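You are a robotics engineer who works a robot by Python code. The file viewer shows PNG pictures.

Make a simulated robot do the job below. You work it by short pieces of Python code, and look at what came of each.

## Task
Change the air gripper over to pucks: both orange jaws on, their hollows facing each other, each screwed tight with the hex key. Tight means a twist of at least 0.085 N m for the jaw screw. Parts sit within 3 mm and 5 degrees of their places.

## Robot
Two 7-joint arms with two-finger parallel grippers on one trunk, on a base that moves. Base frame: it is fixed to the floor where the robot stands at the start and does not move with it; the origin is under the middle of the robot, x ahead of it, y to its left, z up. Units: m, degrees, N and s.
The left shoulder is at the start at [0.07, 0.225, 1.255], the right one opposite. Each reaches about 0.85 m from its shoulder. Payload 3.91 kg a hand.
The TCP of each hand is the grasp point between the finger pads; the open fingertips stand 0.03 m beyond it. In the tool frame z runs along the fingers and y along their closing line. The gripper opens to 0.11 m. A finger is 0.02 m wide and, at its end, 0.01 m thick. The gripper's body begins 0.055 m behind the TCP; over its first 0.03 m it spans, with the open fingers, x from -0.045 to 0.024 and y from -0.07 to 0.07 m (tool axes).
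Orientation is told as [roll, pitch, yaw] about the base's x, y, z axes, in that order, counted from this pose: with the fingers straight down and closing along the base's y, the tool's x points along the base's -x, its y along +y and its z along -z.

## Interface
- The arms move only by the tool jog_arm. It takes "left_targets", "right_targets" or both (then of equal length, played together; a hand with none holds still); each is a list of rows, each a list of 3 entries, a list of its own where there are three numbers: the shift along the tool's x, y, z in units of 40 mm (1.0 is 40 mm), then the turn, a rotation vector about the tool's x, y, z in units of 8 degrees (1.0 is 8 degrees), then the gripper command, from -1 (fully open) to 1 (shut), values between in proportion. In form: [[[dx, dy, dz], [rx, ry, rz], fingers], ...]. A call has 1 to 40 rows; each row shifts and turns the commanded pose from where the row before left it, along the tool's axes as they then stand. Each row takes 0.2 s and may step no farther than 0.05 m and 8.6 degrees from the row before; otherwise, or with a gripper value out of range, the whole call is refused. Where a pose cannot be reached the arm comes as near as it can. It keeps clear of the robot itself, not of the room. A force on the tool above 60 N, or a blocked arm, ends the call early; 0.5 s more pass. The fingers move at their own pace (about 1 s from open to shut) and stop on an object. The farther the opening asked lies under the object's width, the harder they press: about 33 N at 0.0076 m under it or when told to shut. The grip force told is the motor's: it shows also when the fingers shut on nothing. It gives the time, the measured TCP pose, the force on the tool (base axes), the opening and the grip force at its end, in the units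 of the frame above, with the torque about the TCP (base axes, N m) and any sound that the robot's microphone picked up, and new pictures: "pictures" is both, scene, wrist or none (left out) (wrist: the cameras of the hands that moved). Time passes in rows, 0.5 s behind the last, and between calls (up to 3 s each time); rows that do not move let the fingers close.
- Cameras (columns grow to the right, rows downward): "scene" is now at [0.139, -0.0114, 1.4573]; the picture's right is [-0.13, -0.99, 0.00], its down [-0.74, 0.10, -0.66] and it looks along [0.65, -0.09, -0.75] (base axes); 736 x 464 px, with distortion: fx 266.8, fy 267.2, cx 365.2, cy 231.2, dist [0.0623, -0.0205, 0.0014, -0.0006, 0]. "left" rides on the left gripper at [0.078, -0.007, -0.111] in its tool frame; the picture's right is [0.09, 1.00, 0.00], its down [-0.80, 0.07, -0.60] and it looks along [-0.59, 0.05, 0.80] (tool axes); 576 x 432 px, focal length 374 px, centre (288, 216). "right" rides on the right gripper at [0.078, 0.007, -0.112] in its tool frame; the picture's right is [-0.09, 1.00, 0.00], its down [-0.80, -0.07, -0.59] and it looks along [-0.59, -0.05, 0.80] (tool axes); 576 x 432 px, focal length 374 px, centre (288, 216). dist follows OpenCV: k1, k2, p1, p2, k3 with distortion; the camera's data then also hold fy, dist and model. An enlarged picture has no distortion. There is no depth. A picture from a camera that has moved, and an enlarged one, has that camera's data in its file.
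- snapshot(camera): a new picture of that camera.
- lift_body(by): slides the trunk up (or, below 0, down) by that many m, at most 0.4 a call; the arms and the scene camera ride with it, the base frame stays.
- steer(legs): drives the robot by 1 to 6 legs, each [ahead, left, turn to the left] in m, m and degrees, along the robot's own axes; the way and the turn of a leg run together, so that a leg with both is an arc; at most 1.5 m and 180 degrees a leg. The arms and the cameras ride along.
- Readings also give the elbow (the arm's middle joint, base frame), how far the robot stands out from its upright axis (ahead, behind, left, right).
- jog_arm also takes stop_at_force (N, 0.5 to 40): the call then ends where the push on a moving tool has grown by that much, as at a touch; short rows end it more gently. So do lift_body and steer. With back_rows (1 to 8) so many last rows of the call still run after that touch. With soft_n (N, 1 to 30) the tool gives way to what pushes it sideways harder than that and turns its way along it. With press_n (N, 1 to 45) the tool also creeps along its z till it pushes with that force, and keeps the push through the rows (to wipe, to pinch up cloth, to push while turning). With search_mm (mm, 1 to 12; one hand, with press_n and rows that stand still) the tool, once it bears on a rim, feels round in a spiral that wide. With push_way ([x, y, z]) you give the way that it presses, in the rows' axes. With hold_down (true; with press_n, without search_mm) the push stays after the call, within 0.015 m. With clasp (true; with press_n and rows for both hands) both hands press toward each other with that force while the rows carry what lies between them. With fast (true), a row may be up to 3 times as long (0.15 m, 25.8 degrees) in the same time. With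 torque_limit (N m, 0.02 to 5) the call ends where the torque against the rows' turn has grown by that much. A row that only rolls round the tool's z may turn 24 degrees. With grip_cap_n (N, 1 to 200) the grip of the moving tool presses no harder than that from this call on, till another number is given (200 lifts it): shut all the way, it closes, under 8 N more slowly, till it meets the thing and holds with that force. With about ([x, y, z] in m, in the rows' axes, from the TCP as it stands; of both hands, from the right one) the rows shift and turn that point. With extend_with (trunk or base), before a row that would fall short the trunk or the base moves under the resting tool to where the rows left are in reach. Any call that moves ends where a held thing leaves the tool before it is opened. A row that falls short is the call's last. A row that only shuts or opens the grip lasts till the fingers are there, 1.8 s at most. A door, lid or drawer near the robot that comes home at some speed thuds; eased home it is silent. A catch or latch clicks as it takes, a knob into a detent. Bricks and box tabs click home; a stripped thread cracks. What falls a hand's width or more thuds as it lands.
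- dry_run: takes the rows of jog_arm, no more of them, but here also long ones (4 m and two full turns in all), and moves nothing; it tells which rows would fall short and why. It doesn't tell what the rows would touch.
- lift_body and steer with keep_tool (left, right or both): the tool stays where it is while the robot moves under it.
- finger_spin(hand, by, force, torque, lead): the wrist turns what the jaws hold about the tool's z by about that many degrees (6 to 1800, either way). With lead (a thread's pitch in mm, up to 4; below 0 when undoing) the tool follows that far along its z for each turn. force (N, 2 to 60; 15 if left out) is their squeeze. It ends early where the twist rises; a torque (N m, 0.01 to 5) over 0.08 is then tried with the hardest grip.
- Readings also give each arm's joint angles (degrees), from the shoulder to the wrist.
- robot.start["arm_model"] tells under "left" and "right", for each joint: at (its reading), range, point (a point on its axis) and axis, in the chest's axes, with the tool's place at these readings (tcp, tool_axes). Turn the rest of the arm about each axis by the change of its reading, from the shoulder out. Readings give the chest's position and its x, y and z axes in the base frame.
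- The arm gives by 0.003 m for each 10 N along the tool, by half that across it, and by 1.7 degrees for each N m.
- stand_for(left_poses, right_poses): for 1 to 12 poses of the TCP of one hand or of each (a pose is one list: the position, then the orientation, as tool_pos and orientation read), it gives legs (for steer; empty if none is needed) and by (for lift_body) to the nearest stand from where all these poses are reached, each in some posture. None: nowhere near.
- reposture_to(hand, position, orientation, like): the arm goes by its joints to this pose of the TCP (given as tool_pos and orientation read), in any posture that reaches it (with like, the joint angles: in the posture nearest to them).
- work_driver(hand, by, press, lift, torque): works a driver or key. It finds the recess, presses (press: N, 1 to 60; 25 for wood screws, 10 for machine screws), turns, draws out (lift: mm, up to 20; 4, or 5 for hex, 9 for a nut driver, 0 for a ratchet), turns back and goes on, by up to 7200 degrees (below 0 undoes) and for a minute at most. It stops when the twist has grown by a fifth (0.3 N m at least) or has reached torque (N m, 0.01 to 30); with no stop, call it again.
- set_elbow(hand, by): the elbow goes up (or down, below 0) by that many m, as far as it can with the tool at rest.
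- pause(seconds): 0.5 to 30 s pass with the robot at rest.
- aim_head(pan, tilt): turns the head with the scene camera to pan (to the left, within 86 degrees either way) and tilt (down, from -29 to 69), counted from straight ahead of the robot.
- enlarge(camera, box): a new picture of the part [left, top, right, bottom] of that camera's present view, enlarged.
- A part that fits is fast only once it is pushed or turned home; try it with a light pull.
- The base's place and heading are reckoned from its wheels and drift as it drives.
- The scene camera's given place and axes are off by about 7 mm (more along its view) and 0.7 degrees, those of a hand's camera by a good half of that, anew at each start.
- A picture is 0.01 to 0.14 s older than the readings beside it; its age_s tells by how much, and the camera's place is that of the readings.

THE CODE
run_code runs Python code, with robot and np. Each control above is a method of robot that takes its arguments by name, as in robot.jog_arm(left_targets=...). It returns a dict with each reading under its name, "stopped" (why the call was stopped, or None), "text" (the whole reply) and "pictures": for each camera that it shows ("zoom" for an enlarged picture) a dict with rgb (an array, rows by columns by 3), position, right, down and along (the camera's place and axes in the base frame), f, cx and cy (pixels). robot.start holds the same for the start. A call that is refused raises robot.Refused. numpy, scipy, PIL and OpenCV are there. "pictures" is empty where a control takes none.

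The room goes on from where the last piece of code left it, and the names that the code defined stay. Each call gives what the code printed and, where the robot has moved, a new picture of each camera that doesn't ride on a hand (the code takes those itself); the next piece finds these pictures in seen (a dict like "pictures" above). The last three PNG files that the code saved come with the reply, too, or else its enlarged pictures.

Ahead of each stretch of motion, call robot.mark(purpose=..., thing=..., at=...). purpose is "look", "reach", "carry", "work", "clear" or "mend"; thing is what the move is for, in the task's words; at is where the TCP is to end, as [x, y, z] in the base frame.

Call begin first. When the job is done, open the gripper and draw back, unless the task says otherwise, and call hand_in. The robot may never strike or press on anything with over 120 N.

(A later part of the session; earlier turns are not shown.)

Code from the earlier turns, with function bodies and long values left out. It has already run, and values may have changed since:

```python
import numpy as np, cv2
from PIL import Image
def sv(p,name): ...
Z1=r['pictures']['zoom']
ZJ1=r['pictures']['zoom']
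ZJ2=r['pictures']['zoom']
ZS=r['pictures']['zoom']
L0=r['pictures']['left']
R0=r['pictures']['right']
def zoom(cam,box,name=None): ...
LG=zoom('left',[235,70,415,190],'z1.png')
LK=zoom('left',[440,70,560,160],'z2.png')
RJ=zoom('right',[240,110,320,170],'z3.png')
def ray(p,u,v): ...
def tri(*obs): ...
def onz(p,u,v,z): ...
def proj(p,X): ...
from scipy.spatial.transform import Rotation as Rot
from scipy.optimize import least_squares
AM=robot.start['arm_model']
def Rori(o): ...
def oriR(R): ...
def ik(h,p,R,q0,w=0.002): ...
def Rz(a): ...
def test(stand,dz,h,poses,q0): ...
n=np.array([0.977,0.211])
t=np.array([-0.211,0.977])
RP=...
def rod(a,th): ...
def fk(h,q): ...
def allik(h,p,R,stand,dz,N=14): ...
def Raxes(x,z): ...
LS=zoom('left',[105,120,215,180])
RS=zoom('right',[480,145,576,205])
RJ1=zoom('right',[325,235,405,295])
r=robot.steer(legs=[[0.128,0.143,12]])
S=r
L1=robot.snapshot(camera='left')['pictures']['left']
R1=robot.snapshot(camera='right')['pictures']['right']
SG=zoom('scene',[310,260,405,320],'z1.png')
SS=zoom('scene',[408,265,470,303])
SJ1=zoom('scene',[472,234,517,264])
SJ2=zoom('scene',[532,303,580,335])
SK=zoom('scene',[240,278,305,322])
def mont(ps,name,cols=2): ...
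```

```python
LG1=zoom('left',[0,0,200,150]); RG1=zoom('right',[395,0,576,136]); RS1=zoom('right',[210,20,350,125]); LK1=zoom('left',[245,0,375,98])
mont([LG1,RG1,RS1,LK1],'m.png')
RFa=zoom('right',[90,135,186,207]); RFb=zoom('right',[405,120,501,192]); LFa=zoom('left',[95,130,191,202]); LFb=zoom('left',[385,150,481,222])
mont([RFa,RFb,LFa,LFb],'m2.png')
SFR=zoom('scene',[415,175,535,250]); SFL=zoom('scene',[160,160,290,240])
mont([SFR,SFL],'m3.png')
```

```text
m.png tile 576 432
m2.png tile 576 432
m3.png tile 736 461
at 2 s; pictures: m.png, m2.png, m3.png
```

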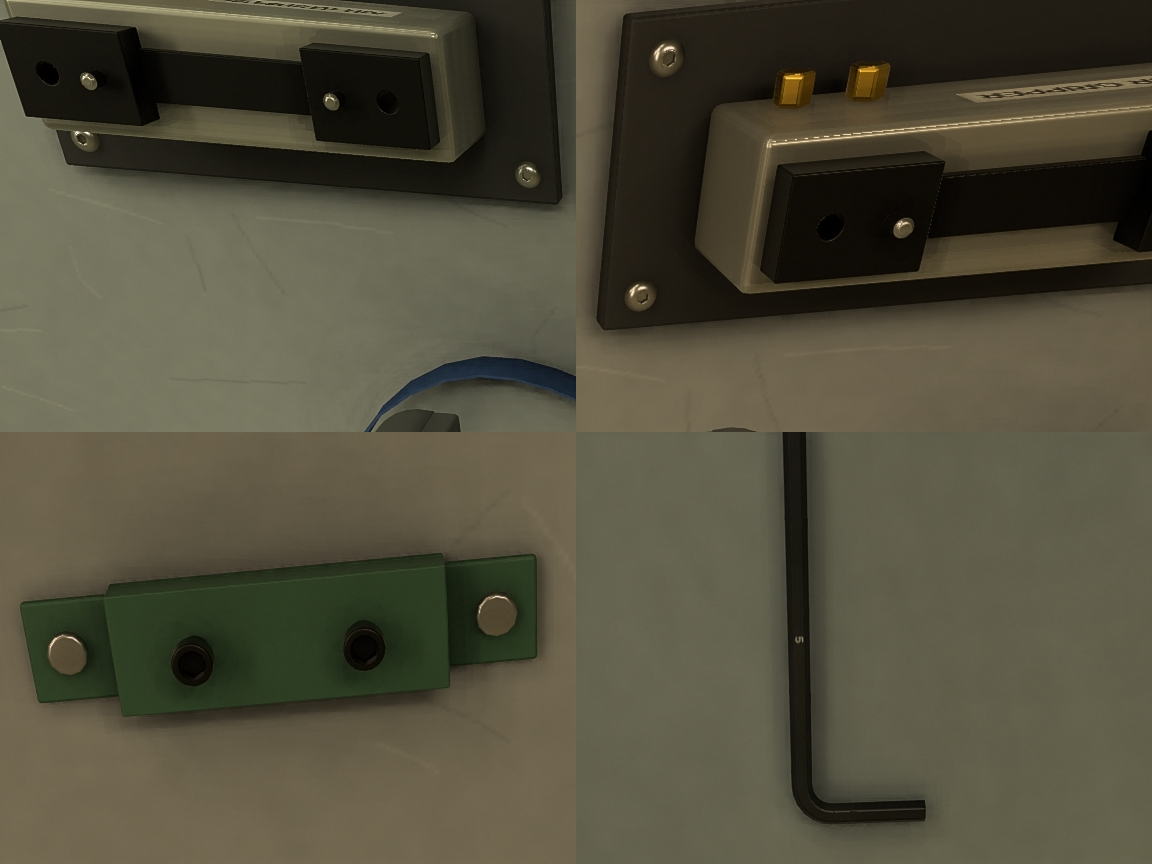

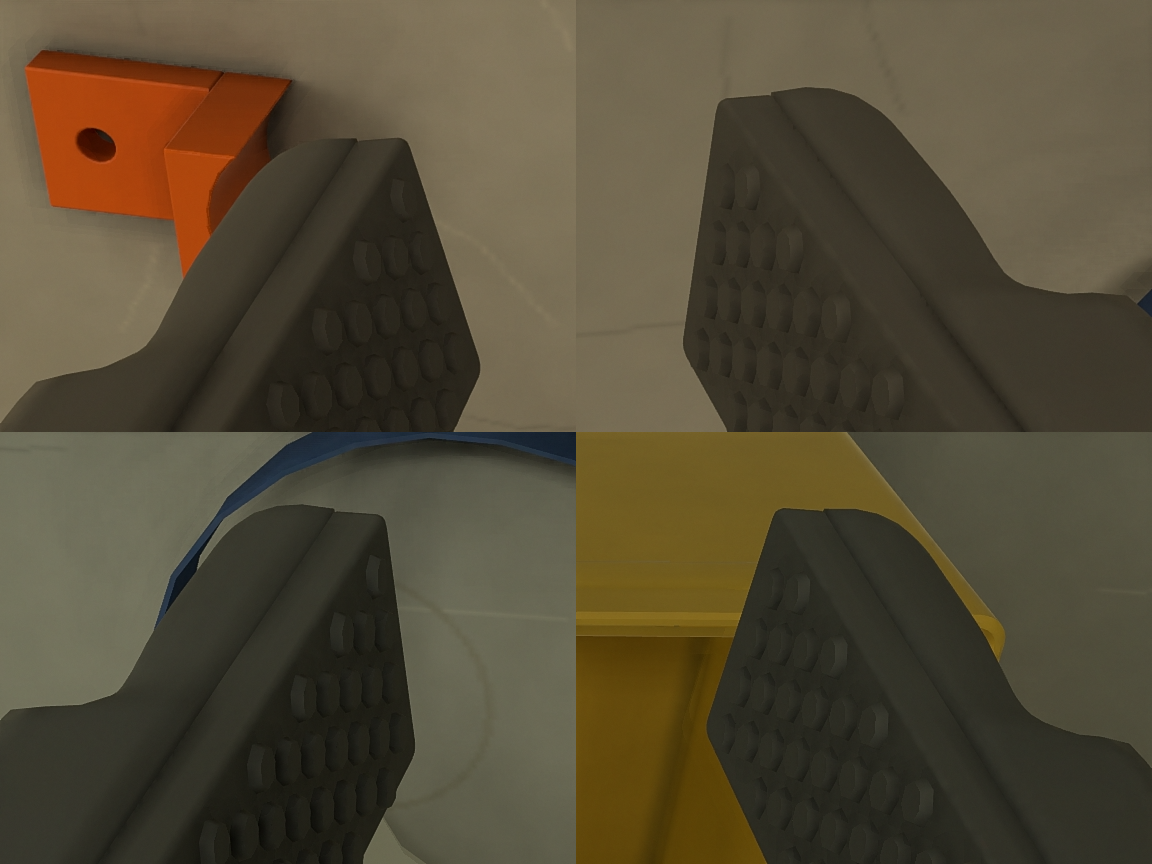

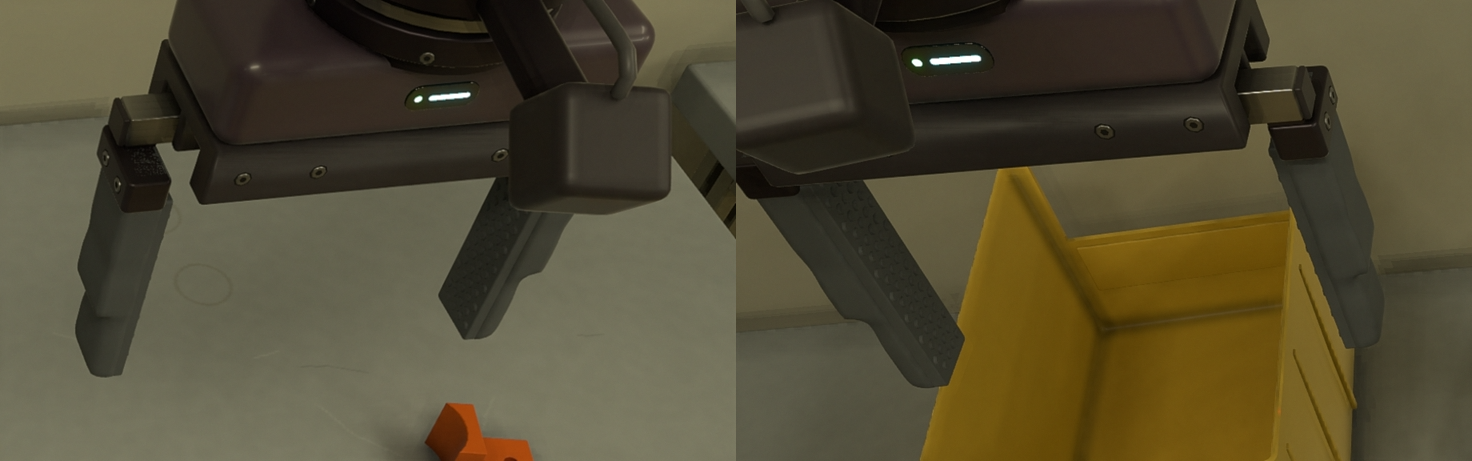

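```python
OBS=[]  # (cam, epoch, pic, name, u, v, sigma_px)
def add(cam,ep,p,d,s=1.5):
    for k,(u,v) in d.items(): OBS.append((cam,ep,p,k,u,v,s))
add('scene',0,Z1,dict(pinL=(239,191),pinR=(413,146),holeL=(205,208),holeR=(451,144),sFL=(186,357),sFR=(554,252),sBR=(531,145)))
add('left',0,LG,dict(pinL=(411,289),pinR=(197,314),holeL=(454,276),holeR=(153,312),sFL=(505,116),sFR=(64,172),sBR=(94,328),sBL=(500,279)))
add('scene',0,ZJ2,dict(j2big=(280,220),j2small=(362,247),j2c1=(244,146),j2c2=(203,262),j2t1=(446,126),j2t2=(511,146),j2t3=(473,266),j2t4=(409,246),j2bot=(440,364)),3)
add('right',0,RJ,dict(j2big=(373,282),j2small=(280,241),j2c1=(395,384),j2c2=(479,232),j2t1=(192,373),j2t2=(116,341),j2t3=(196,174),j2t4=(273,207),j2bot=(206,88)),2.5)
add('scene',1,SJ2,dict(j2big=(268,180),j2small=(368,232),j2c1=(220,81),j2c2=(180,218),j2t1=(511,128),j2t2=(592,169),j2t3=(559,312),j2t4=(478,267),j2bot=(455,388)),3)
add('scene',1,SG,dict(pinL=(236,159),pinR=(476,132),holeL=(186,174),holeR=(525,135),sFL=(114,367),sFR=(625,303),sBL=(107,182),sBR=(587,127)))
add('left',1,LG1,dict(pinR=(88,81),holeR=(47,73),pinL=(331,101),holeL=(388,102),sBL=(527,175),sBR=(84,139)))
add('right',1,RG1,dict(pinR=(327,228),holeR=(254,227),sFR=(89,58),sBR=(64,296)))
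add('right',1,RS1,dict(scrR=(192,232),scrL=(364,217),rivR=(67,222),rivL=(497,183)))
add('scene',1,SS,dict(scrL=(287,186),scrR=(461,164),rivL=(132,244),rivR=(578,191)),2)
add('left',0,LS,dict(scrL=(340,254),rivL=(483,203)),2)
add('right',0,RS,dict(scrL=(329,288),rivL=(452,193)),2)
add('scene',0,ZS,dict(scrL=(262,193),scrR=(448,143),rivL=(121,291),rivR=(596,160)),2.5)
add('scene',1,SK,dict(k5=(393,220),kshort=(257,95),ktip=(402,401)),2.5); add('left',1,LK1,dict(k5=(223,207),kshort=(349,378)),2); add('left',0,LK,dict(k5=(244,239),kshort=(358,358),ktip=(253,60)),2)
add('scene',1,SJ1,dict(j1big=(427,255),j1c1=(502,321),j1c2=(466,199),j1t4=(364,231),j1t3=(298,229),j1bot=(240,327)),3)
add('right',1,RFa,dict(j1big=(96,144),j1c1=(26,68),j1c2=(52,206),j1t4=(165,151),j1t3=(234,155),j1bot=(292,80)),2)
add('scene',0,ZJ1,dict(j1big=(414,272),j1c1=(475,317),j1c2=(450,222),j1t4=(325,250),j1t3=(267,255),j1bot=(261,359),j1small=(341,279)),3)
add('right',0,RJ1,dict(j1big=(195,230),j1c1=(139,178),j1bot=(377,139),j1small=(277,226)),2.5)
def tp(s,h): return np.array(s[h+'_tool_pos'],float),Rori(s[h+'_orientation'])
def camR(p): 
    R=np.c_[p['right'],p['down'],p['along']]; u,_,vt=np.linalg.svd(R); return u@vt
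# nominal camera-in-tool
MOUNT={}
for h,p in (('left',L0),('right',R0)):
    P,R=tp(robot.start,h); MOUNT[h]=(R.T@(p['position']-P),R.T@camR(p)); print(h,MOUNT[h])
for h,p in (('left',L1),('right',R1)):
    P,R=tp(S,h); print(h,R.T@(p['position']-P),R.T@camR(p))
FING=[('right',RFa,(1,-1),(404,139)),('right',RFa,(-1,-1),(481,368)),('right',RFb,(1,1),(143,99)),('right',RFb,(-1,1),(107,346)),
('left',LFa,(1,-1),(384,83)),('left',LFa,(-1,-1),(415,316)),('left',LFb,(1,1),(199,77)),('left',LFb,(-1,1),(131,298))]
for h,p,(sx,sy),uv in FING:
    P,R=tp(S,h); print(h,sx,sy,uv,proj(p,P+R@np.array([sx*.01,sy*.055,.03])))
```

```text
left (array([ 0.0802, -0.0072, -0.112 ]), array([[ 0.085 , -0.8001, -0.5939],
       [ 0.9964,  0.0679,  0.0512],
       [-0.0006, -0.5961,  0.8029]]))
right (array([ 0.0806,  0.0048, -0.1116]), array([[-0.0893, -0.8022, -0.5904],
       [ 0.996 , -0.0713, -0.0539],
       [ 0.0011, -0.5928,  0.8053]]))
left [ 0.0773 -0.0055 -0.1114] [[ 0.0865 -0.8021 -0.5908]
 [ 0.9963  0.0705  0.0501]
 [ 0.0015 -0.5929  0.8052]]
right [ 0.0799  0.0081 -0.112 ] [[-0.0866 -0.8005 -0.5931]
 [ 0.9962 -0.0711 -0.0495]
 [-0.0025 -0.5951  0.8036]]
right 1 -1 (404, 139) [378.3511 145.7683]
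right -1 -1 (481, 368) [457.5019 380.3825]
right 1 1 (143, 99) [ 66.692  109.0523]
right -1 1 (107, 346) [ 35.046  360.5064]
left 1 -1 (384, 83) [341.4879  20.6503]
left -1 -1 (415, 316) [376.8386 277.6852]
left 1 1 (199, 77) [201.4388  29.3097]
left -1 1 (131, 298) [123.4356 268.9167]
at 2 s; pictures: none, as the robot has not moved
```

```python
for i in range(2):
    s=robot.pause(seconds=0.5)
    print(s['t'],s['left_tool_pos'],s['left_orientation'],s['right_tool_pos'],s['right_orientation'],s['right_joint angles'],s['chest position'])
    for h in ('left','right'):
        rr=robot.snapshot(camera=h); p=rr['pictures'][h]; P,R=tp(s,h)
        print(h,p['position'],p['along'],R.T@(p['position']-P))
print(rr.keys())
print(L1['position'],L1['along'],R1['position'],R1['along'],RFa['position'],RFa['along'])
print(robot.start['left_tool_pos'],type(robot.start['left_tool_pos']))
```

```text
2.6 [0.5506, 0.4188, 1.1594] [0.0, 0.1, 11.8] [0.6104, 0.0186, 1.0997] [0.0, 0.1, 11.7] [-34.8, 141.3, 38.7, 111.8, -64.9, 33.2, 151.5] [0.1195, 0.1571, 1.2545]
left [0.4736 0.3959 1.2704] [ 0.5682  0.1725 -0.8046] [ 0.0802 -0.0067 -0.1109]
right [0.5318 0.01   1.212 ] [ 0.5885  0.0699 -0.8055] [ 0.0789  0.0075 -0.1122]
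3.1 [0.5491, 0.4184, 1.1595] [0.0, 0.1, 11.8] [0.61, 0.0184, 1.1] [0.0, 0.1, 11.7] [-34.8, 141.2, 38.7, 111.8, -64.9, 33.2, 151.5] [0.1191, 0.1569, 1.2545]
left [0.4721 0.3971 1.2708] [ 0.5689  0.1737 -0.8039] [ 0.0799 -0.0051 -0.1112]
right [0.5308 0.0093 1.2117] [ 0.5884  0.0691 -0.8056] [ 0.0796  0.0071 -0.1116]
dict_keys(['stopped', 'text', 'taken', 'pictures'])
[0.4762 0.3979 1.2697] [ 0.5654  0.1693 -0.8073] [0.5313 0.0118 1.2112] [ 0.5886  0.0685 -0.8055] [0.5313 0.0118 1.2112] [ 0.5886  0.0685 -0.8055]
[0.4807, 0.168, 1.1598] <class 'list'>
at 3 s; pictures: scene
```

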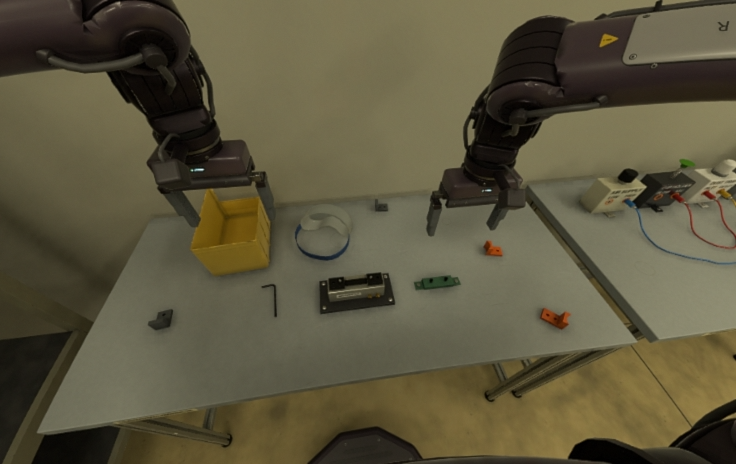

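```python
S=s; VID=[10]
def zoom(cam,box,name=None):
    r=robot.enlarge(camera=cam,box=[int(round(b)) for b in box]); p=dict(r['pictures']['zoom']); p['cam']=cam; p['box']=box; p['view']=(cam,S['t'])
    if cam!='scene': p['tcp']=tp(S,cam); p['open']=S[cam+'_opening']
    if name: sv(p,name)
    return p
def snap(cam,name=None):
    p=dict(robot.snapshot(camera=cam)['pictures'][cam]); p['cam']=cam; p['view']=(cam,S['t'])
    if cam!='scene': p['tcp']=tp(S,cam); p['open']=S[cam+'_opening']
    if name: sv(p,name)
    return p
def track(a,b,u,v,w=18,s=30):
    A=cv2.copyMakeBorder(a['rgb'],60,60,60,60,cv2.BORDER_REPLICATE).astype(np.float32);B=cv2.copyMakeBorder(b['rgb'],60,60,60,60,cv2.BORDER_REPLICATE).astype(np.float32)
    u0,v0=int(u)+60,int(v)+60
    m=cv2.matchTemplate(B[v0-w-s:v0+w+s+1,u0-w-s:u0+w+s+1],A[v0-w:v0+w+1,u0-w:u0+w+1],cv2.TM_CCOEFF_NORMED)
    _,mx,_,(x,y)=cv2.minMaxLoc(m); return u+x-s,v+y-s,mx
boxes=[(SG,'scene',[310,260,405,320]),(SS,'scene',[408,265,470,303]),(SJ1,'scene',[472,234,517,264]),(SJ2,'scene',[532,303,580,335]),(SK,'scene',[240,278,305,322]),
(LG1,'left',[0,0,200,150]),(RG1,'right',[395,0,576,136]),(RS1,'right',[210,20,350,125]),(LK1,'left',[245,0,375,98]),(RFa,'right',[90,135,186,207])]
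NEW=[]
for o in OBS:
    if o[1]==0:
        o[2]['cam']=o[0]; o[2]['view']=(o[0],0.0)
        if o[0]!='scene': o[2]['tcp']=tp(robot.start,o[0])
        NEW.append(o)
for old,cam,box in boxes:
    p=zoom(cam,box); ds=[]
    for o in OBS:
        if o[2] is old:
            u,v,mx=track(old,p,o[4],o[5]); ds.append((u-o[4],v-o[5],round(mx,2))); NEW.append((cam,1,p,o[3],u,v,o[6]))
    print(cam,box,ds)
OBS=NEW
M0={'left':(np.array([0.0790,-0.0066,-0.1114]),None),'right':(np.array([0.0790,0.0068,-0.1116]),None)}
for h in M0: M0[h]=(M0[h][0],MOUNT[h][1])
CAL={}
def campose(p,cal=None,dv=None):
    cal=cal or CAL; c=cal[p['cam']]
    if p['cam']=='scene':
        Rc=camR(p); pos=np.array(p['position'])+Rc@c[:3]; Rc=Rc@Rot.from_rotvec(c[3:6]).as_matrix()
        if dv is not None: pos=pos+dv[:3]; Rc=Rot.from_rotvec(dv[3:]).as_matrix()@Rc
        return pos,Rc
    P,R=p['tcp']
    if dv is not None: P=P+dv[:3]; R=Rot.from_rotvec(dv[3:]).as_matrix()@R
    m=M0[p['cam']]
    return P+R@(m[0]+c[:3]),R@m[1]@Rot.from_rotvec(c[3:6]).as_matrix()
def pj(p,pos,Rc,X):
    x=Rc.T@(X-pos); return np.array([p['cx']+p['f']*x[0]/x[2],p['cy']+p['f']*x[1]/x[2]])
PTS={}; DV={}; EXTRA=[]; FG=[(h,p,s_,uv,0.11) for h,p,s_,uv in FING]
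def ba(verbose=True):
    names=sorted({o[3] for o in OBS}); views=sorted({o[2]['view'] for o in OBS})
    for k in names:
        if k not in PTS:
            oo=[(o[2],o[4],o[5]) for o in OBS if o[3]==k]
            PTS[k]=tri(*oo)[0] if len(oo)>1 else onz(*oo[0],0.84)
    cams=['scene','left','right']
    x0=np.r_[np.concatenate([CAL.get(c,np.zeros(6)) for c in cams]),CAL.get('odo',np.zeros(3)),CAL.get('fing',[0.01,0.03,0]),np.concatenate([DV.get(v,np.zeros(6)) for v in views]),np.concatenate([PTS[k] for k in names])]
    def un(x):
        cal={c:x[6*i:6*i+6] for i,c in enumerate(cams)}; cal['odo']=x[18:21]; cal['fing']=x[21:24]
        dv={v:x[24+6*i:30+6*i] for i,v in enumerate(views)}; b=24+6*len(views)
        return cal,dv,{k:x[b+3*i:b+3*i+3] for i,k in enumerate(names)}
    def f(x,detail=False):
        cal,dv,pts=un(x); res=[]; cache={}
        Ro=Rz(np.degrees(cal['odo'][2]))
        for cam,ep,p,k,u,v,s_ in OBS:
            if p['view'] not in cache:
                pos,Rc=campose(p,cal,dv[p['view']])
                if ep==0: pos=Ro@pos+np.r_[cal['odo'][:2],0]; Rc=Ro@Rc
                cache[p['view']]=(pos,Rc)
            e=(pj(p,*cache[p['view']],pts[k])-(u,v))/s_; res.append(e)
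            if detail and np.abs(e).max()>2: print('  big',p['view'],k,e*s_)
        fw,fz,fo=cal['fing']
        for h,p,(sx,sy),uv,op in FG:
            m=M0[h]; e=(pj(p,m[0]+cal[h][:3],m[1]@Rot.from_rotvec(cal[h][3:6]).as_matrix(),np.array([sx*fw,sy*(op/2+fo),fz]))-uv)/3; res.append(e)
            if detail and np.abs(e).max()>2: print('  fing',h,sx,sy,e*3)
        res+= [cal['scene'][:3]/0.005,cal['scene'][3:]/0.008]+[np.r_[cal[h][:3]/0.003,cal[h][3:]/0.005] for h in ('left','right')]
        res+=[cal['odo']/[0.01,0.01,0.02],(cal['fing']-[0.01,0.03,0])/[0.0007,0.0005,0.0003]]
        for v in views: res.append(dv[v]/(np.r_[[0.001]*3,[0.002]*3] if v[0]=='scene' else np.r_[[0.0004]*3,[0.001]*3]))
        for g in EXTRA: res.append(np.atleast_1d(g(pts)))
        return np.concatenate(res)
    so=least_squares(f,x0,x_scale=0.001,loss='soft_l1',f_scale=2)
    cal,dv,pts=un(so.x); CAL.update(cal); DV.update(dv); PTS.update(pts)
    if verbose:
        f(so.x,True); print('cost',round(so.cost,1),'n',len(so.fun))
        C=np.linalg.inv(so.jac.T@so.jac); sd=un(np.sqrt(np.diag(C)))
        for c in cams: print(c,cal[c][:3]*1000,np.degrees(cal[c][3:]),'sd',np.round(sd[0][c][:3]*1000,1),np.round(np.degrees(sd[0][c][3:]),2))
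        print('odo',cal['odo'],'fing',cal['fing'])
        for k in names: print(k,pts[k],np.round(sd[2][k]*1000,1))
def samez(*ks,s=0.0002): EXTRA.append(lambda P:[(P[k][2]-P[ks[0]][2])/s for k in ks[1:]])
samez('pinL','pinR');samez('holeL','holeR');samez('sFL','sFR','sBL','sBR');samez('scrL','scrR');samez('rivL','rivR')
samez('j2big','j2small','j2c1','j2c2','j1big','j1small','j1c1','j1c2',s=0.0003);samez('j2t1','j2t2','j2t3','j2t4','j1t3','j1t4',s=0.0003);samez('j1bot','j2bot',s=0.0003)
EXTRA.append(lambda P:(P['k5'][2]-P['j1bot'][2]-0.005)/0.0005)
ba()
```

```text
scene [310, 260, 405, 320] [(-5, -2, 0.98), (-5, -2, 1.0), (-5, -1, 0.92), (-5, -2, 0.96), (-4, -2, 0.99), (-5, -2, 0.99), (-4, -1, 0.99), (-4, -2, 0.98)]
scene [408, 265, 470, 303] [(-8, -3, 0.98), (-8, -4, 0.97), (-7, -3, 0.98), (-8, -4, 0.96)]
scene [472, 234, 517, 264] [(-10, -4, 1.0), (-10, -5, 1.0), (-10, -4, 1.0), (-11, -4, 0.98), (-11, -4, 1.0), (-10, -4, 1.0)]
scene [532, 303, 580, 335] [(-11, -7, 1.0), (-11, -7, 0.99), (-11, -7, 1.0), (-11, -7, 1.0), (-12, -7, 1.0), (-12, -8, 0.99), (-12, -8, 1.0), (-12, -8, 1.0), (-11, -8, 1.0)]
scene [240, 278, 305, 322] [(-4, -1, 0.99), (-3, -1, 0.99), (-4, -2, 1.0)]
left [0, 0, 200, 150] [(6, 3, 0.97), (6, 3, 0.96), (5, 3, 0.97), (5, 3, 0.88), (4, 2, 0.93), (5, 2, 0.9)]
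right [395, 0, 576, 136] [(3, 4, 0.98), (3, 4, 0.92), (3, 4, 0.96), (3, 3, 0.98)]
right [210, 20, 350, 125] [(7, 5, 0.96), (6, 5, 0.97), (7, 5, 0.96), (5, 5, 0.92)]
left [245, 0, 375, 98] [(4, 2, 1.0), (3, 1, 0.99)]
right [90, 135, 186, 207] [(11, 5, 0.99), (11, 5, 0.99), (11, 4, 0.99), (12, 5, 0.95), (11, 5, 0.93), (10, 5, 0.99)]
cost 13.1 n 311
scene [-3.905  -1.4373  0.8368] [-0.1362 -0.0163 -0.0147] sd [1.7 1.9 1.5] [0.17 0.14 0.11]
left [ 2.8745 -1.26   -1.6675] [0.1478 0.0691 0.222 ] sd [0.6 0.5 0.9] [0.16 0.14 0.08]
right [-2.1992 -1.1277  3.2151] [-0.0376 -0.1357 -0.1459] sd [0.6 0.4 0.9] [0.16 0.13 0.08]
odo [ 0.      0.0029 -0.0052] fing [0.0095 0.03   0.    ]
holeL [0.5815 0.2785 0.8855] [0.9 0.7 1.4]
holeR [0.6039 0.1727 0.8855] [0.9 0.6 1.4]
j1big [ 0.7588 -0.175   0.8255] [1.4 1.2 1.6]
j1bot [ 0.7444 -0.139   0.8184] [1.4 1.1 1.6]
j1c1 [ 0.7441 -0.1855  0.8254] [1.3 1.2 1.6]
j1c2 [ 0.7734 -0.1858  0.8254] [1.5 1.3 1.6]
j1small [ 0.7592 -0.1589  0.8254] [1.5 1.2 1.6]
j1t3 [ 0.744  -0.1391  0.8497] [1.3 1.1 1.6]
j1t4 [ 0.7445 -0.1512  0.8496] [1.4 1.1 1.6]
j2big [ 0.5695 -0.2436  0.8254] [1.  1.1 1.6]
j2bot [ 0.5383 -0.2663  0.8184] [1.  1.2 1.6]
j2c1 [ 0.5875 -0.2417  0.8255] [1.  1.2 1.6]
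j2c2 [ 0.5621 -0.2265  0.8254] [1.  1.1 1.6]
j2small [ 0.5613 -0.2572  0.8254] [1.  1.2 1.6]
j2t1 [ 0.5698 -0.2709  0.8496] [1.1 1.2 1.6]
j2t2 [ 0.5636 -0.2814  0.8496] [1.1 1.2 1.6]
j2t3 [ 0.5384 -0.2661  0.8496] [1.  1.2 1.6]
j2t4 [ 0.5446 -0.2558  0.8496] [1.  1.1 1.6]
k5 [0.5602 0.4316 0.8233] [1.1 1.  1.6]
kshort [0.5916 0.4767 0.8224] [1.3 1.2 2. ]
ktip [0.5165 0.4175 0.8192] [1.5 1.8 3.4]
pinL [0.5849 0.2626 0.8913] [0.9 0.6 1.4]
pinR [0.6005 0.1883 0.8913] [0.9 0.6 1.4]
rivL [0.6274 0.0613 0.8228] [1.1 0.6 1.6]
rivR [ 0.6487 -0.0405  0.8228] [1.1 0.8 1.6]
sBL [0.609  0.3148 0.8281] [1.2 0.8 1.6]
sBR [0.6438 0.1503 0.8281] [1.2 0.6 1.6]
sFL [0.5424 0.3006 0.8281] [1.  0.8 1.6]
sFR [0.577  0.1362 0.8281] [1.  0.6 1.6]
scrL [0.6337 0.0299 0.8423] [1.  0.7 1.5]
scrR [ 0.6418 -0.0092  0.8423] [1.1 0.7 1.5]
at 3 s; pictures: 051_zoom.png, 052_zoom.png, 053_zoom.png
```

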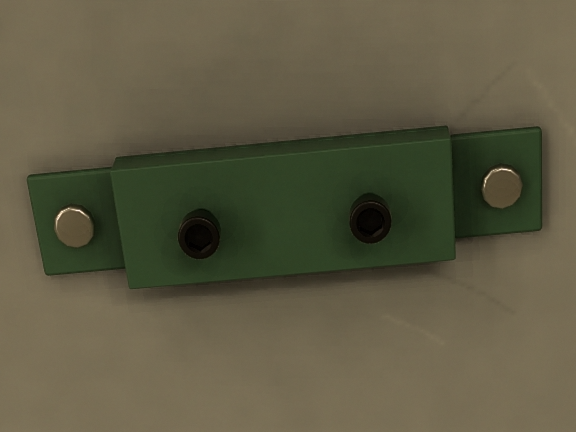

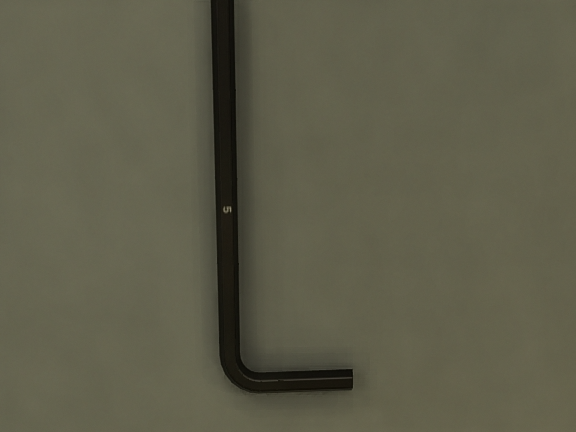

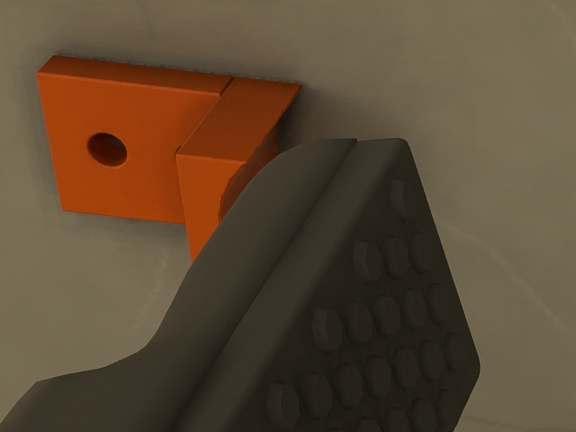

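```python
from scipy.spatial.transform import Slerp
from scipy.interpolate import PchipInterpolator
def gv(op): return float(np.clip(1-2*op/0.11,-1,1))
def rows_from(P,R,poses,gs):
    rows=[]
    for (p,Rn),g in zip(poses,gs):
        d=R.T@(p-P); w=Rot.from_matrix(R.T@Rn).as_rotvec(degrees=True)
        rows.append([[float(a) for a in d/0.04],[float(a) for a in w/8],float(g)]); P,R=p,Rn
    return rows
def plan(P,R,wps,g0,g1=None,v=0.04,w=7.5,N=None,ease=0.25,gspan=(0,0.7)):
    """smooth path from (P,R) through waypoints [(p,R)], eased at both ends"""
    ps=np.array([P]+[np.array(a[0],float) for a in wps]); Rs=[R]+[a[1] for a in wps]
    seg=[max(np.linalg.norm(ps[i+1]-ps[i])/v,np.degrees(np.linalg.norm(Rot.from_matrix(Rs[i].T@Rs[i+1]).as_rotvec()))/w,1e-3) for i in range(len(wps))]
    s=np.r_[0,np.cumsum(seg)]; fp=PchipInterpolator(s,ps); fr=Slerp(s,Rot.from_matrix(np.array(Rs)))
    n=N or max(1,int(np.ceil(s[-1]/(1-ease))))
    while True:
        tt=np.linspace(0,1,401); sp=np.clip(np.minimum(tt,1-tt)/max(ease,1e-6),0.15,1); cs=np.r_[0,np.cumsum((sp[1:]+sp[:-1])/2)]; cs/=cs[-1]
        u=np.clip(np.interp(np.arange(1,n+1)/n,tt,cs)*s[-1],0,s[-1])
        poses=[(fp(a),fr(a).as_matrix()) for a in u]
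        g1_=g0 if g1 is None else g1
        gs=[g0+(g1_-g0)*np.clip(((i+1)/n-gspan[0])/(gspan[1]-gspan[0]),0,1) for i in range(n)]
        rows=rows_from(P,R,poses,gs)
        if max(np.linalg.norm(r_[0]) for r_ in rows)*0.04<0.049 and max(np.linalg.norm(r_[1]) for r_ in rows)*8<8.5: return rows
        n+=1
def show(s,hs=('right',)):
    print('t',s['t'],'stopped',s['stopped'])
    for h in hs: print(h,s[h+'_tool_pos'],s[h+'_orientation'],'F',s[h+'_ft_force'],'M',s[h+'_moment'],'open',s[h+'_opening'],'grip',s[h+'_gripper_force'],'q',s[h+'_joint angles'])
    print('chest',s['chest position'],s['robot x, y, heading'])
    known=('t:','left_','right_','trunk travel','robot x','stands out','chest','head pan')
    for l in s['text'].split('\n'):
        if not l.startswith(known): print('>>',l)
def hd(a): return np.array([np.cos(np.radians(a)),np.sin(np.radians(a)),0])
def Rd(y): return Rori([0,0,y])
ZT=0.8184
g2=PTS['j2small']-0.008*hd(59); g2[2]=ZT+0.033
P,R=tp(S,'right')
rows=plan(P,R,[(g2+[0,0,0.06],Rd(59))],-1,gv(0.06)); print(len(rows))
print(robot.dry_run(right_targets=rows)['text'])
pl=PTS['pinL']-0.008*hd(102); pl[2]=0.8855+0.033+0.04
rows2=plan(g2+[0,0,0.06],Rd(59),[(g2+[0.0,0.1,0.12],Rd(68)),(pl,Rd(102))],gv(0.06)); print(len(rows2))
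print(robot.dry_run(right_targets=rows+rows2)['text'])
```

```text
12
every row is in reach
18
right hand would fall short: row 25, 26, 27, 28, 29, 30 (row 25: joint 1, 2 at its end (1 is at the shoulder); short by 0.031 m and 2.0 degrees; another posture of the arm reaches the last pose; with extend_with the robot looks for a place from which the rows are in reach)
at 3 s; pictures: scene
```

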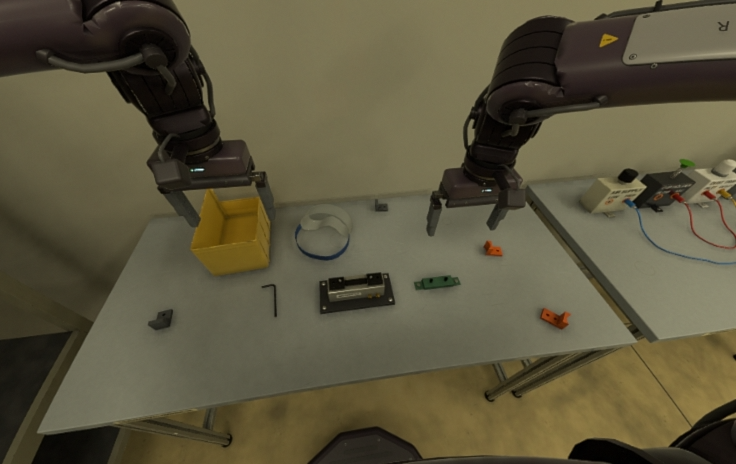

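```python
def chest(s):
    return np.array(s['chest position']),np.array(s['chest axes']).T
def ikw(h,p,R,q0,w=0.002):
    c,Rc=chest(S); return ik(h,Rc.T@(np.array(p)-c),Rc.T@R,np.array(q0,float),w)
def fkw(h,q):
    c,Rc=chest(S); p,R,e=fk(h,q); return Rc@p+c,Rc@R,Rc@e+c
q0=np.array(S['right_joint angles']); print(fkw('right',q0)[0])
pre=g2+[0,0,0.085]
def ikfix(h,p,R,q0,j,val):
    c,Rc=chest(S); p=Rc.T@(p-c); R=Rc.T@R; rg=np.array(AM[h]['range'])
    def f(q):
        pp,RR,_=fk(h,q); return np.r_[(pp-p)*10,Rot.from_matrix(RR@R.T).as_rotvec()*2,(q[j]-val)/100]
    s=least_squares(f,np.clip(q0,rg[:,0]+.1,rg[:,1]-.1),bounds=(rg[:,0],rg[:,1]),x_scale=50); return s.x,s.cost
q=np.array([47,90,-75,100,-63,-5,52.])
for j1 in (40,60,75,90):
    q,c=ikfix('right',pre,Rd(59),q,0,j1); print(np.round(q),round(c,6),fkw('right',q)[2])
    tr=[fkw('right',q0+(q-q0)*a) for a in np.linspace(0,1,7)]
    print('   ',[tuple(np.round(t_[0],2).tolist()) for t_ in tr],[round(float(np.degrees(np.arccos(-t_[1][2,2])))) for t_ in tr])
```

```text
[0.6061 0.0184 1.102 ]
[ 40.  95. -54. 103. -76.   1.  52.] 0.0 [ 0.2915 -0.3433  1.2708]
code17:18: RuntimeWarning: invalid value encountered in arccos
  print('   ',[tuple(np.round(t_[0],2).tolist()) for t_ in tr],[round(float(np.degrees(np.arccos(-t_[1][2,2])))) for t_ in tr])
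Traceback (most recent call last):
  File "code17", line 18, in <module>
    print('   ',[tuple(np.round(t_[0],2).tolist()) for t_ in tr],[round(float(np.degrees(np.arccos(-t_[1][2,2])))) for t_ in tr])
                                                                  ~~~~~^^^^^^^^^^^^^^^^^^^^^^^^^^^^^^^^^^^^^^^^^^^
ValueError: cannot convert float NaN to integer
at 3 s; pictures: none, as the robot has not moved
```

```python
q=np.array([47,90,-75,100,-63,-5,52.])
for j1 in (40,60,75,90):
    q,c=ikfix('right',pre,Rd(59),q,0,j1); print(np.round(q),round(c,6),fkw('right',q)[2])
    tr=[fkw('right',q0+(q-q0)*a) for a in np.linspace(0,1,7)]
    print('   ',[tuple(np.round(t_[0],2).tolist()) for t_ in tr],[round(float(np.degrees(np.arccos(np.clip(-t_[1][2,2],-1,1))))) for t_ in tr])
```

```text
[ 40.  95. -54. 103. -76.   1.  52.] 0.0 [ 0.2915 -0.3433  1.2708]
    [(0.61, 0.02, 1.1), (0.64, -0.09, 1.12), (0.63, -0.18, 1.12), (0.61, -0.25, 1.09), (0.59, -0.28, 1.04), (0.57, -0.28, 0.99), (0.56, -0.26, 0.94)] [0, 7, 10, 10, 8, 4, 0]
[ 60.  94. -72. 103. -78.  -1.  52.] 0.0 [ 0.2896 -0.3441  1.2617]
    [(0.61, 0.02, 1.1), (0.64, -0.1, 1.13), (0.63, -0.21, 1.13), (0.6, -0.28, 1.1), (0.57, -0.3, 1.04), (0.56, -0.29, 0.98), (0.56, -0.26, 0.94)] [0, 8, 12, 11, 8, 4, 0]
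[ 75.  94. -86. 103. -79.  -1.  51.] 0.0 [ 0.2886 -0.3444  1.2563]
    [(0.61, 0.02, 1.1), (0.64, -0.12, 1.14), (0.62, -0.23, 1.14), (0.59, -0.3, 1.1), (0.56, -0.31, 1.04), (0.55, -0.29, 0.98), (0.56, -0.26, 0.94)] [0, 9, 13, 12, 8, 4, 0]
[  90.   94. -100.  102.  -80.   -2.   51.] 0.0 [ 0.2877 -0.3445  1.251 ]
    [(0.61, 0.02, 1.1), (0.64, -0.13, 1.14), (0.61, -0.25, 1.14), (0.58, -0.31, 1.1), (0.55, -0.32, 1.03), (0.55, -0.29, 0.97), (0.56, -0.26, 0.94)] [0, 10, 14, 12, 8, 4, 0]
at 3 s; pictures: none, as the robot has not moved
```

```python
robot.mark(purpose='reach',thing='near orange jaw',at=[float(a) for a in g2])
S=robot.reposture_to(hand='right',position=[float(a) for a in pre],orientation=[0,0,59],like=[85,92,-96,103,-79,-1,51]); show(S)
def wproj(p,X): return pj(p,*campose(p,CAL,DV.get(p['view'])),np.array(X))
def zoomat(cam,X,wid=96,name=None,full=None):
    full=full or snap(cam)
    if cam=='scene':
        pos,Rc=campose(full); x=Rc.T@(np.array(X)-pos)
        K=np.array([[full['f'],0,full['cx']],[0,full['fy'],full['cy']],[0,0,1]])
        u,v=cv2.projectPoints(x[None],np.zeros(3),np.zeros(3),K,full['dist'])[0][0,0]; W,H=736,464
    else: u,v=wproj(full,X); W,H=576,432
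    h=wid*H/W; l=np.clip(u-wid/2,0,W-wid); t_=np.clip(v-h/2,0,H-h)
    return zoom(cam,[l,t_,l+wid,t_+h],name)
A=snap('right','a.png'); B=zoomat('right',PTS['j2small']+[0,0,0.01],128,'b.png',A)
for k in sorted(PTS):
    if k.startswith('j2'): print(k,wproj(B,PTS[k]))
```

```text
t 8.2 stopped None
right [0.557, -0.2644, 0.9357] [0.1, 0.0, 59.0] F [-0.4, 0.6, 0.0] M [0.01, -0.03, 0.0] open 0.1101 grip 0.0 q [60.4, 95.2, -71.5, 104.0, -78.6, -0.3, 52.0]
chest [0.1182, 0.1548, 1.2501] [0.1128, 0.1555, 11.7]
j2big [295.0621 294.5042]
j2bot [387.8747  11.0797]
j2c1 [200.9995 372.1437]
j2c2 [405.7834 355.5231]
j2small [286.0014 185.542 ]
j2t1 [163.9424 212.5213]
j2t2 [150.3758 112.9674]
j2t3 [403.2596  91.7639]
j2t4 [407.1863 191.0285]
at 8 s; pictures: scene, a.png, b.png
```

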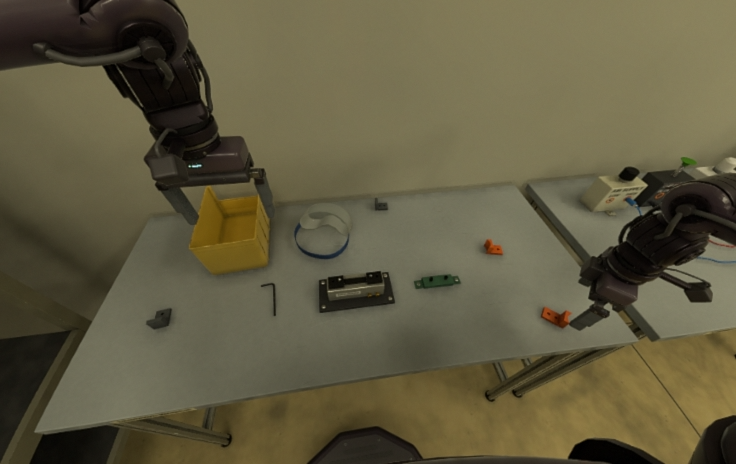

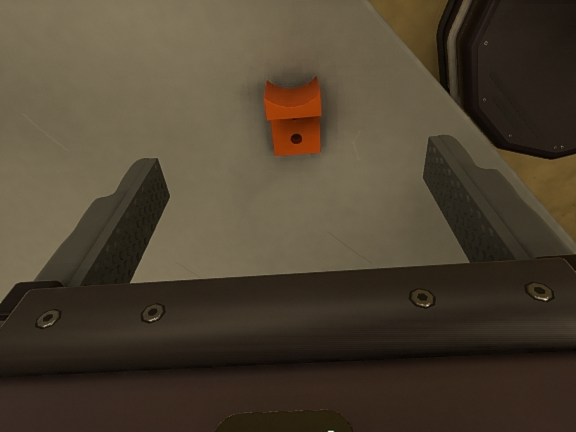

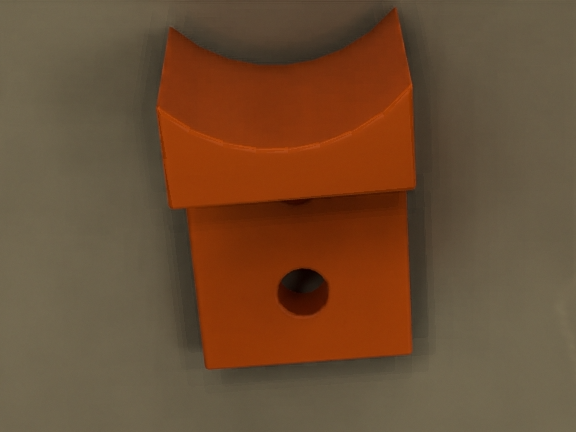

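```python
add('right',1,B,dict(j2big=(303.5,292),j2c1=(206,369),j2c2=(412,353),j2t1=(170,209),j2t2=(157,107),j2t3=(413,85),j2t4=(416,189),j2bot=(396,8)),1.5)
ba(False)
for k in sorted(PTS):
    if k.startswith('j2') or k in('pinL','holeL'): print(k,PTS[k])
print(CAL['right'][:3]*1000,np.degrees(CAL['right'][3:]),DV[B['view']])
ZT=PTS['j2bot'][2]
d=(PTS['j2c1']+PTS['j2c2']-PTS['j2t2']-PTS['j2t3']); a2=np.degrees(np.arctan2(d[1],d[0])); print('heading',a2)
g2=(PTS['j2t1']+PTS['j2t4'])/2; g2[2]=ZT+0.033; print(g2)
P,R=tp(S,'right')
rows=plan(P,R,[(g2+[0,0,0.035],Rd(a2)),(g2,Rd(a2))],-1,gv(0.05),v=0.022,gspan=(0,0.4)); print(len(rows))
robot.mark(purpose='reach',thing='near orange jaw',at=[float(a) for a in g2])
S=robot.jog_arm(right_targets=rows); show(S)
A=snap('right','a.png'); B=zoomat('right',PTS['j2small']+[0,0,0.01],220,'b.png',A)
```

```text
holeL [0.5814 0.2784 0.8856]
j2big [ 0.5685 -0.2434  0.8256]
j2bot [ 0.5374 -0.2661  0.8186]
j2c1 [ 0.5867 -0.2418  0.8255]
j2c2 [ 0.5613 -0.2265  0.8256]
j2small [ 0.5604 -0.2571  0.8256]
j2t1 [ 0.569  -0.2709  0.8497]
j2t2 [ 0.5627 -0.2815  0.8496]
j2t3 [ 0.5373 -0.2661  0.8497]
j2t4 [ 0.5437 -0.2557  0.8498]
pinL [0.5847 0.2625 0.8914]
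[-2.2442 -1.0302  3.0078] [ 0.0138 -0.176  -0.1163] [ 0.0002  0.     -0.0001 -0.0001 -0.0001  0.0001]
heading 58.78854182913516
[ 0.5564 -0.2633  0.8516]
6
t 9.8 stopped None
right [0.5561, -0.2624, 0.8528] [0.0, -0.2, 59.0] F [0.4, -0.3, -0.8] M [0.01, -0.01, 0.03] open 0.0505 grip 0.1 q [52.4, 90.3, -77.9, 98.6, -64.4, -3.5, 50.3]
chest [0.1183, 0.1548, 1.2501] [0.1128, 0.1555, 11.7]
>> right joints allow a turn about the tool's z of: [120.0, -220.0]
at 10 s; pictures: scene, a.png, b.png
```

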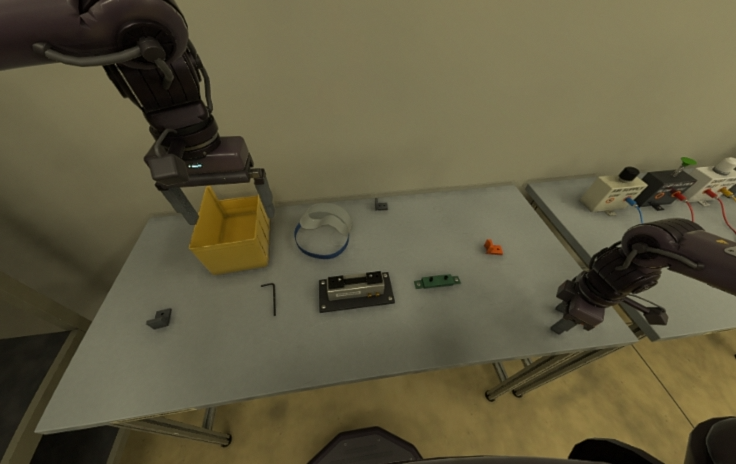

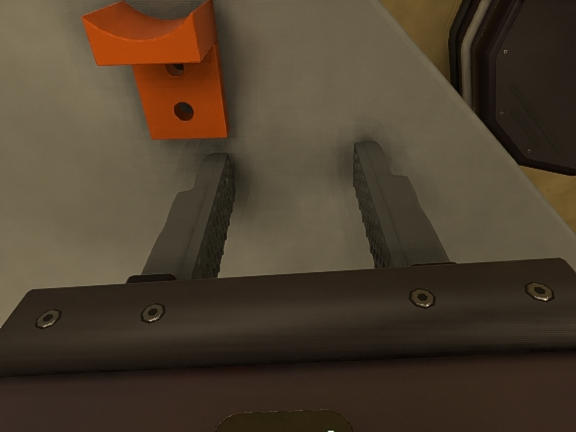

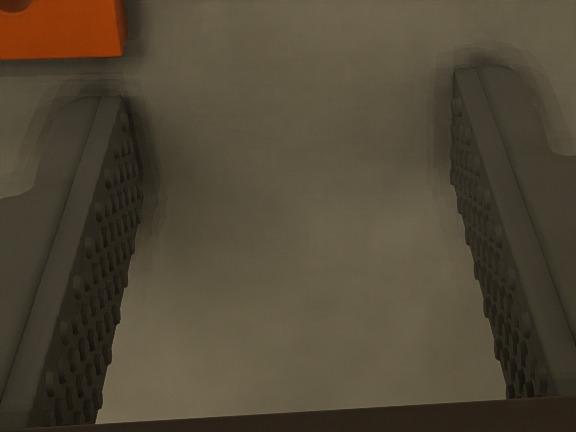

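```python
print(S['text']); print(np.round(np.array([r_[0]+r_[1]+[r_[2]] for r_ in rows]),3))
print(A['age_s'],A['position'],campose(A)[0])
S=robot.pause(seconds=0.5); show(S)
A=snap('right','a.png'); B=zoom('right',[60,0,260,150],'b.png'); C=zoom('scene',[520,270,640,346],'c.png')
print(A['age_s'],A['position'])
```

```text
t: 9.8
left_tool_pos: [0.5499, 0.4186, 1.16]
left_orientation: [0.1, 0.1, 11.8]
left_ft_force: [-0.4, -0.3, -0.7]
left_moment: [0.01, -0.02, 0.0]
left_opening: 0.11
left_gripper_force: 0.1
left_joint angles: [133.8, 32.9, -116.9, 98.7, -84.3, 35.1, 148.9]
left_elbow: [0.2966, 0.577, 1.4264]
right_tool_pos: [0.5561, -0.2624, 0.8528]
right_orientation: [0.0, -0.2, 59.0]
right_ft_force: [0.4, -0.3, -0.8]
right_moment: [0.01, -0.01, 0.03]
right_opening: 0.0505
right_gripper_force: 0.1
right_joint angles: [52.4, 90.3, -77.9, 98.6, -64.4, -3.5, 50.3]
right_elbow: [0.3054, -0.3414, 1.2453]
right joints allow a turn about the tool's z of: [120.0, -220.0]
trunk travel left (down, up): [-0.744, 0.196]
robot x, y, heading: [0.1128, 0.1555, 11.7]
stands out: [0.532, 0.265, 0.448, 0.581]
chest position: [0.1183, 0.1548, 1.2501]
chest axes: [[0.979, 0.2038, -0.0033], [-0.2038, 0.979, 0.0014], [0.0036, -0.0007, 1.0]]
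head pan, tilt: [-7.5, 48.5]
[[-0.003  0.006  0.162  0.002 -0.     0.003 -0.545]
 [-0.007  0.013  0.425  0.004 -0.     0.009 -0.091]
 [-0.005  0.008  0.464  0.005 -0.     0.01   0.091]
 [-0.     0.001  0.464  0.002 -0.     0.004  0.091]
 [ 0.     0.     0.425  0.     0.     0.     0.091]
 [ 0.     0.     0.163  0.     0.     0.     0.091]]
0.032 [ 0.5083 -0.327   0.9631] [ 0.5114 -0.3255  0.9611]
t 10.3 stopped None
right [0.5561, -0.2625, 0.8529] [0.0, -0.2, 59.0] F [-0.1, 0.8, 1.2] M [-0.01, 0.01, -0.02] open 0.0505 grip 0.0 q [52.4, 90.3, -77.9, 98.7, -64.4, -3.5, 50.3]
chest [0.1183, 0.1548, 1.2501] [0.1128, 0.1555, 11.7]
0.043 [ 0.5083 -0.3271  0.9632]
at 10 s; pictures: scene, a.png, b.png, c.png
```

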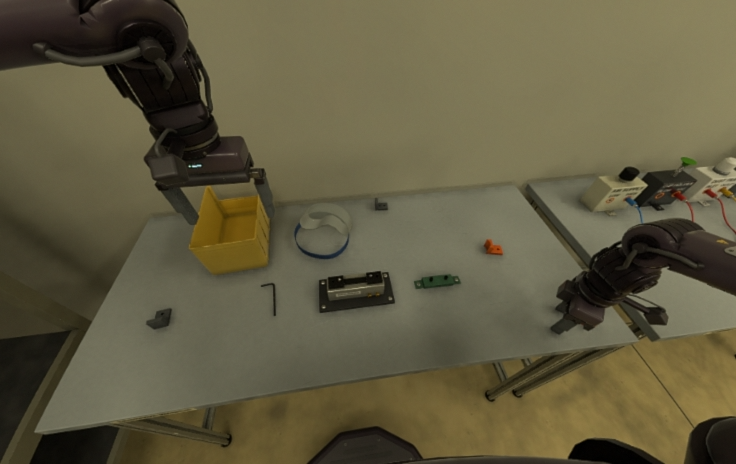

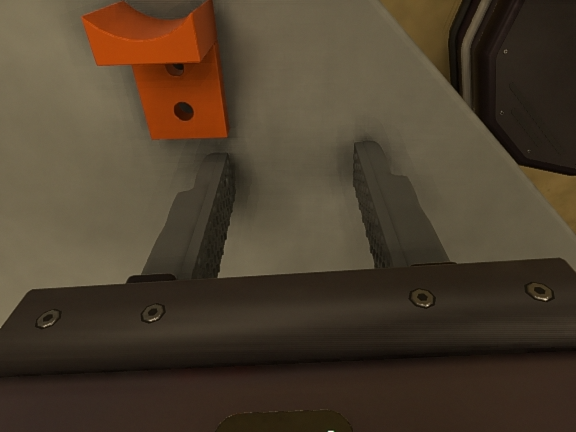

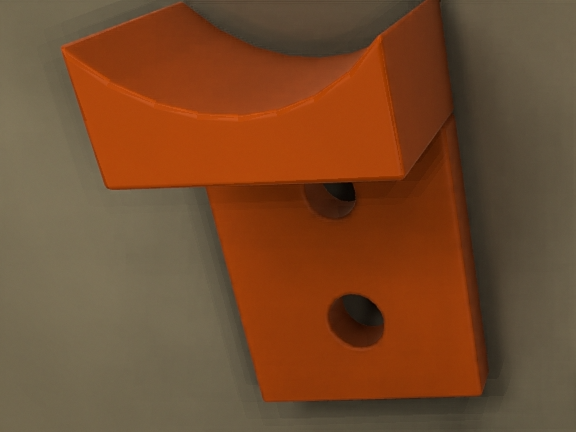

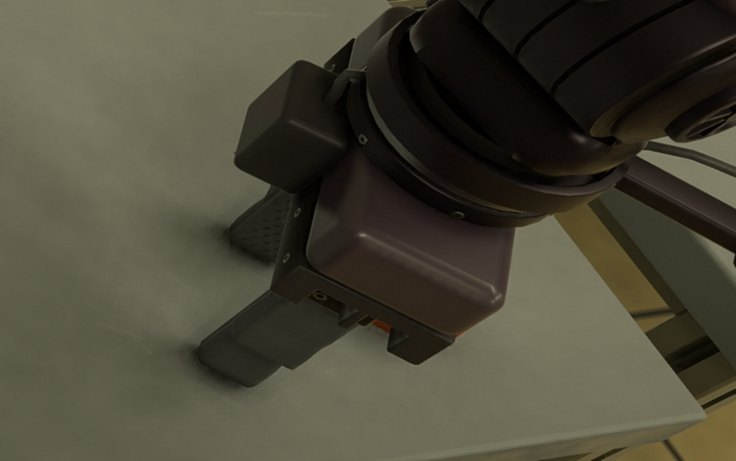

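```python
o=PTS['j2small'].copy(); o[2]=ZT; Rj=Rz(a2)
for k in sorted(PTS):
    if k.startswith('j2'): print(k,Rj.T@(PTS[k]-o)*1000)
JM=dict(big=(16,0,7),small=(0,0,7),c1=(26.6,-14.8,7),c2=(26.6,14.8,7),t1=(-7.4,-14.8,31.2),t2=(-19.6,-14.8,31.2),t3=(-19.6,14.8,31.2),t4=(-7.4,14.8,31.2),b2=(-19.6,-14.8,0),b3=(-19.6,14.8,0))
JM={k:np.array(v)/1000 for k,v in JM.items()}
def fitflat(p,obs,x0,z=None):
    pos,Rc=campose(p,CAL,DV.get(p['view']))
    def f(x): return np.concatenate([pj(p,pos,Rc,np.r_[x[:2],x[3] if z is None else z]+Rz(x[2])@JM[k])-uv for k,uv in obs.items()])
    s=least_squares(f,x0,x_scale=[.001,.001,1,.001]); print('fit',s.x,'res',np.round(s.fun,1)); return s.x
obs=dict(big=(356,320),c1=(263,401),c2=(482,396),t1=(106,189),t2=(62,48),t3=(380,36),t4=(403,179),b2=(184,2))
x=fitflat(B,obs,[0.56,-0.32,59,ZT]); x=fitflat(B,obs,x,ZT)
g2=np.r_[x[:2],ZT+0.033]-0.0074*hd(x[2]); a2=x[2]
P,R=tp(S,'right'); print(g2,R.T@(g2-P))
```

```text
j2big [15.9294  0.1716  7.0024]
j2bot [-19.6088  15.005    0.    ]
j2c1 [ 26.7464 -14.5795   6.9749]
j2c2 [26.6624 15.0562  6.9924]
j2small [0.     0.     6.9907]
j2t1 [ -7.2846 -14.5445  31.1305]
j2t2 [-19.6305 -14.611   31.0559]
j2t3 [-19.642   15.0878  31.1074]
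j2t4 [-7.3742 15.0501 31.2285]
fit [ 0.5647 -0.3202 55.6065  0.8193] res [ 0.9  1.6  0.6 -0.5 -0.7 -1.3 -0.5 -2.  -0.9  0.5  1.2  1.7  0.9 -1.2
 -1.5  1. ]
fit [ 0.565  -0.3202 55.6273  0.8193] res [ 0.5  0.7  0.7 -1.7 -1.6 -2.5  0.4 -2.2  0.3  1.2  0.4  2.3  0.  -1.5
 -1.1  1.8]
[ 0.5608 -0.3264  0.8516] [ 0.0523 -0.0369  0.0011]
at 10 s; pictures: none, as the robot has not moved
```

```python
robot.mark(purpose='mend',thing='near orange jaw',at=[float(a) for a in g2])
wps=[(P+R@np.array([0.0,-0.012,-0.008]),Rd(58)),(P+R@np.array([0.008,-0.034,-0.010]),Rd(56.5)),(g2+0.024*hd(a2)+[0,0,0.008],Rd(a2)),(g2,Rd(a2))]
rows=plan(P,R,wps,gv(0.05),v=0.010); print(len(rows), robot.dry_run(right_targets=rows)['text'])
S=robot.jog_arm(right_targets=rows); show(S)
A=snap('right','a.png'); B=zoom('right',[170,80,410,260],'b.png')
```

```text
12 every row is in reach
t 13.0 stopped None
right [0.5619, -0.3288, 0.8513] [0.1, 0.2, 55.4] F [0.0, -0.4, 0.2] M [-0.02, 0.03, 0.0] open 0.0505 grip 0.2 q [51.0, 91.1, -77.4, 88.1, -63.6, 1.3, 43.9]
chest [0.1181, 0.1545, 1.2501] [0.1128, 0.1555, 11.7]
>> right joints allow a turn about the tool's z of: [120.0, -210.0]
at 13 s; pictures: scene, a.png, b.png
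```

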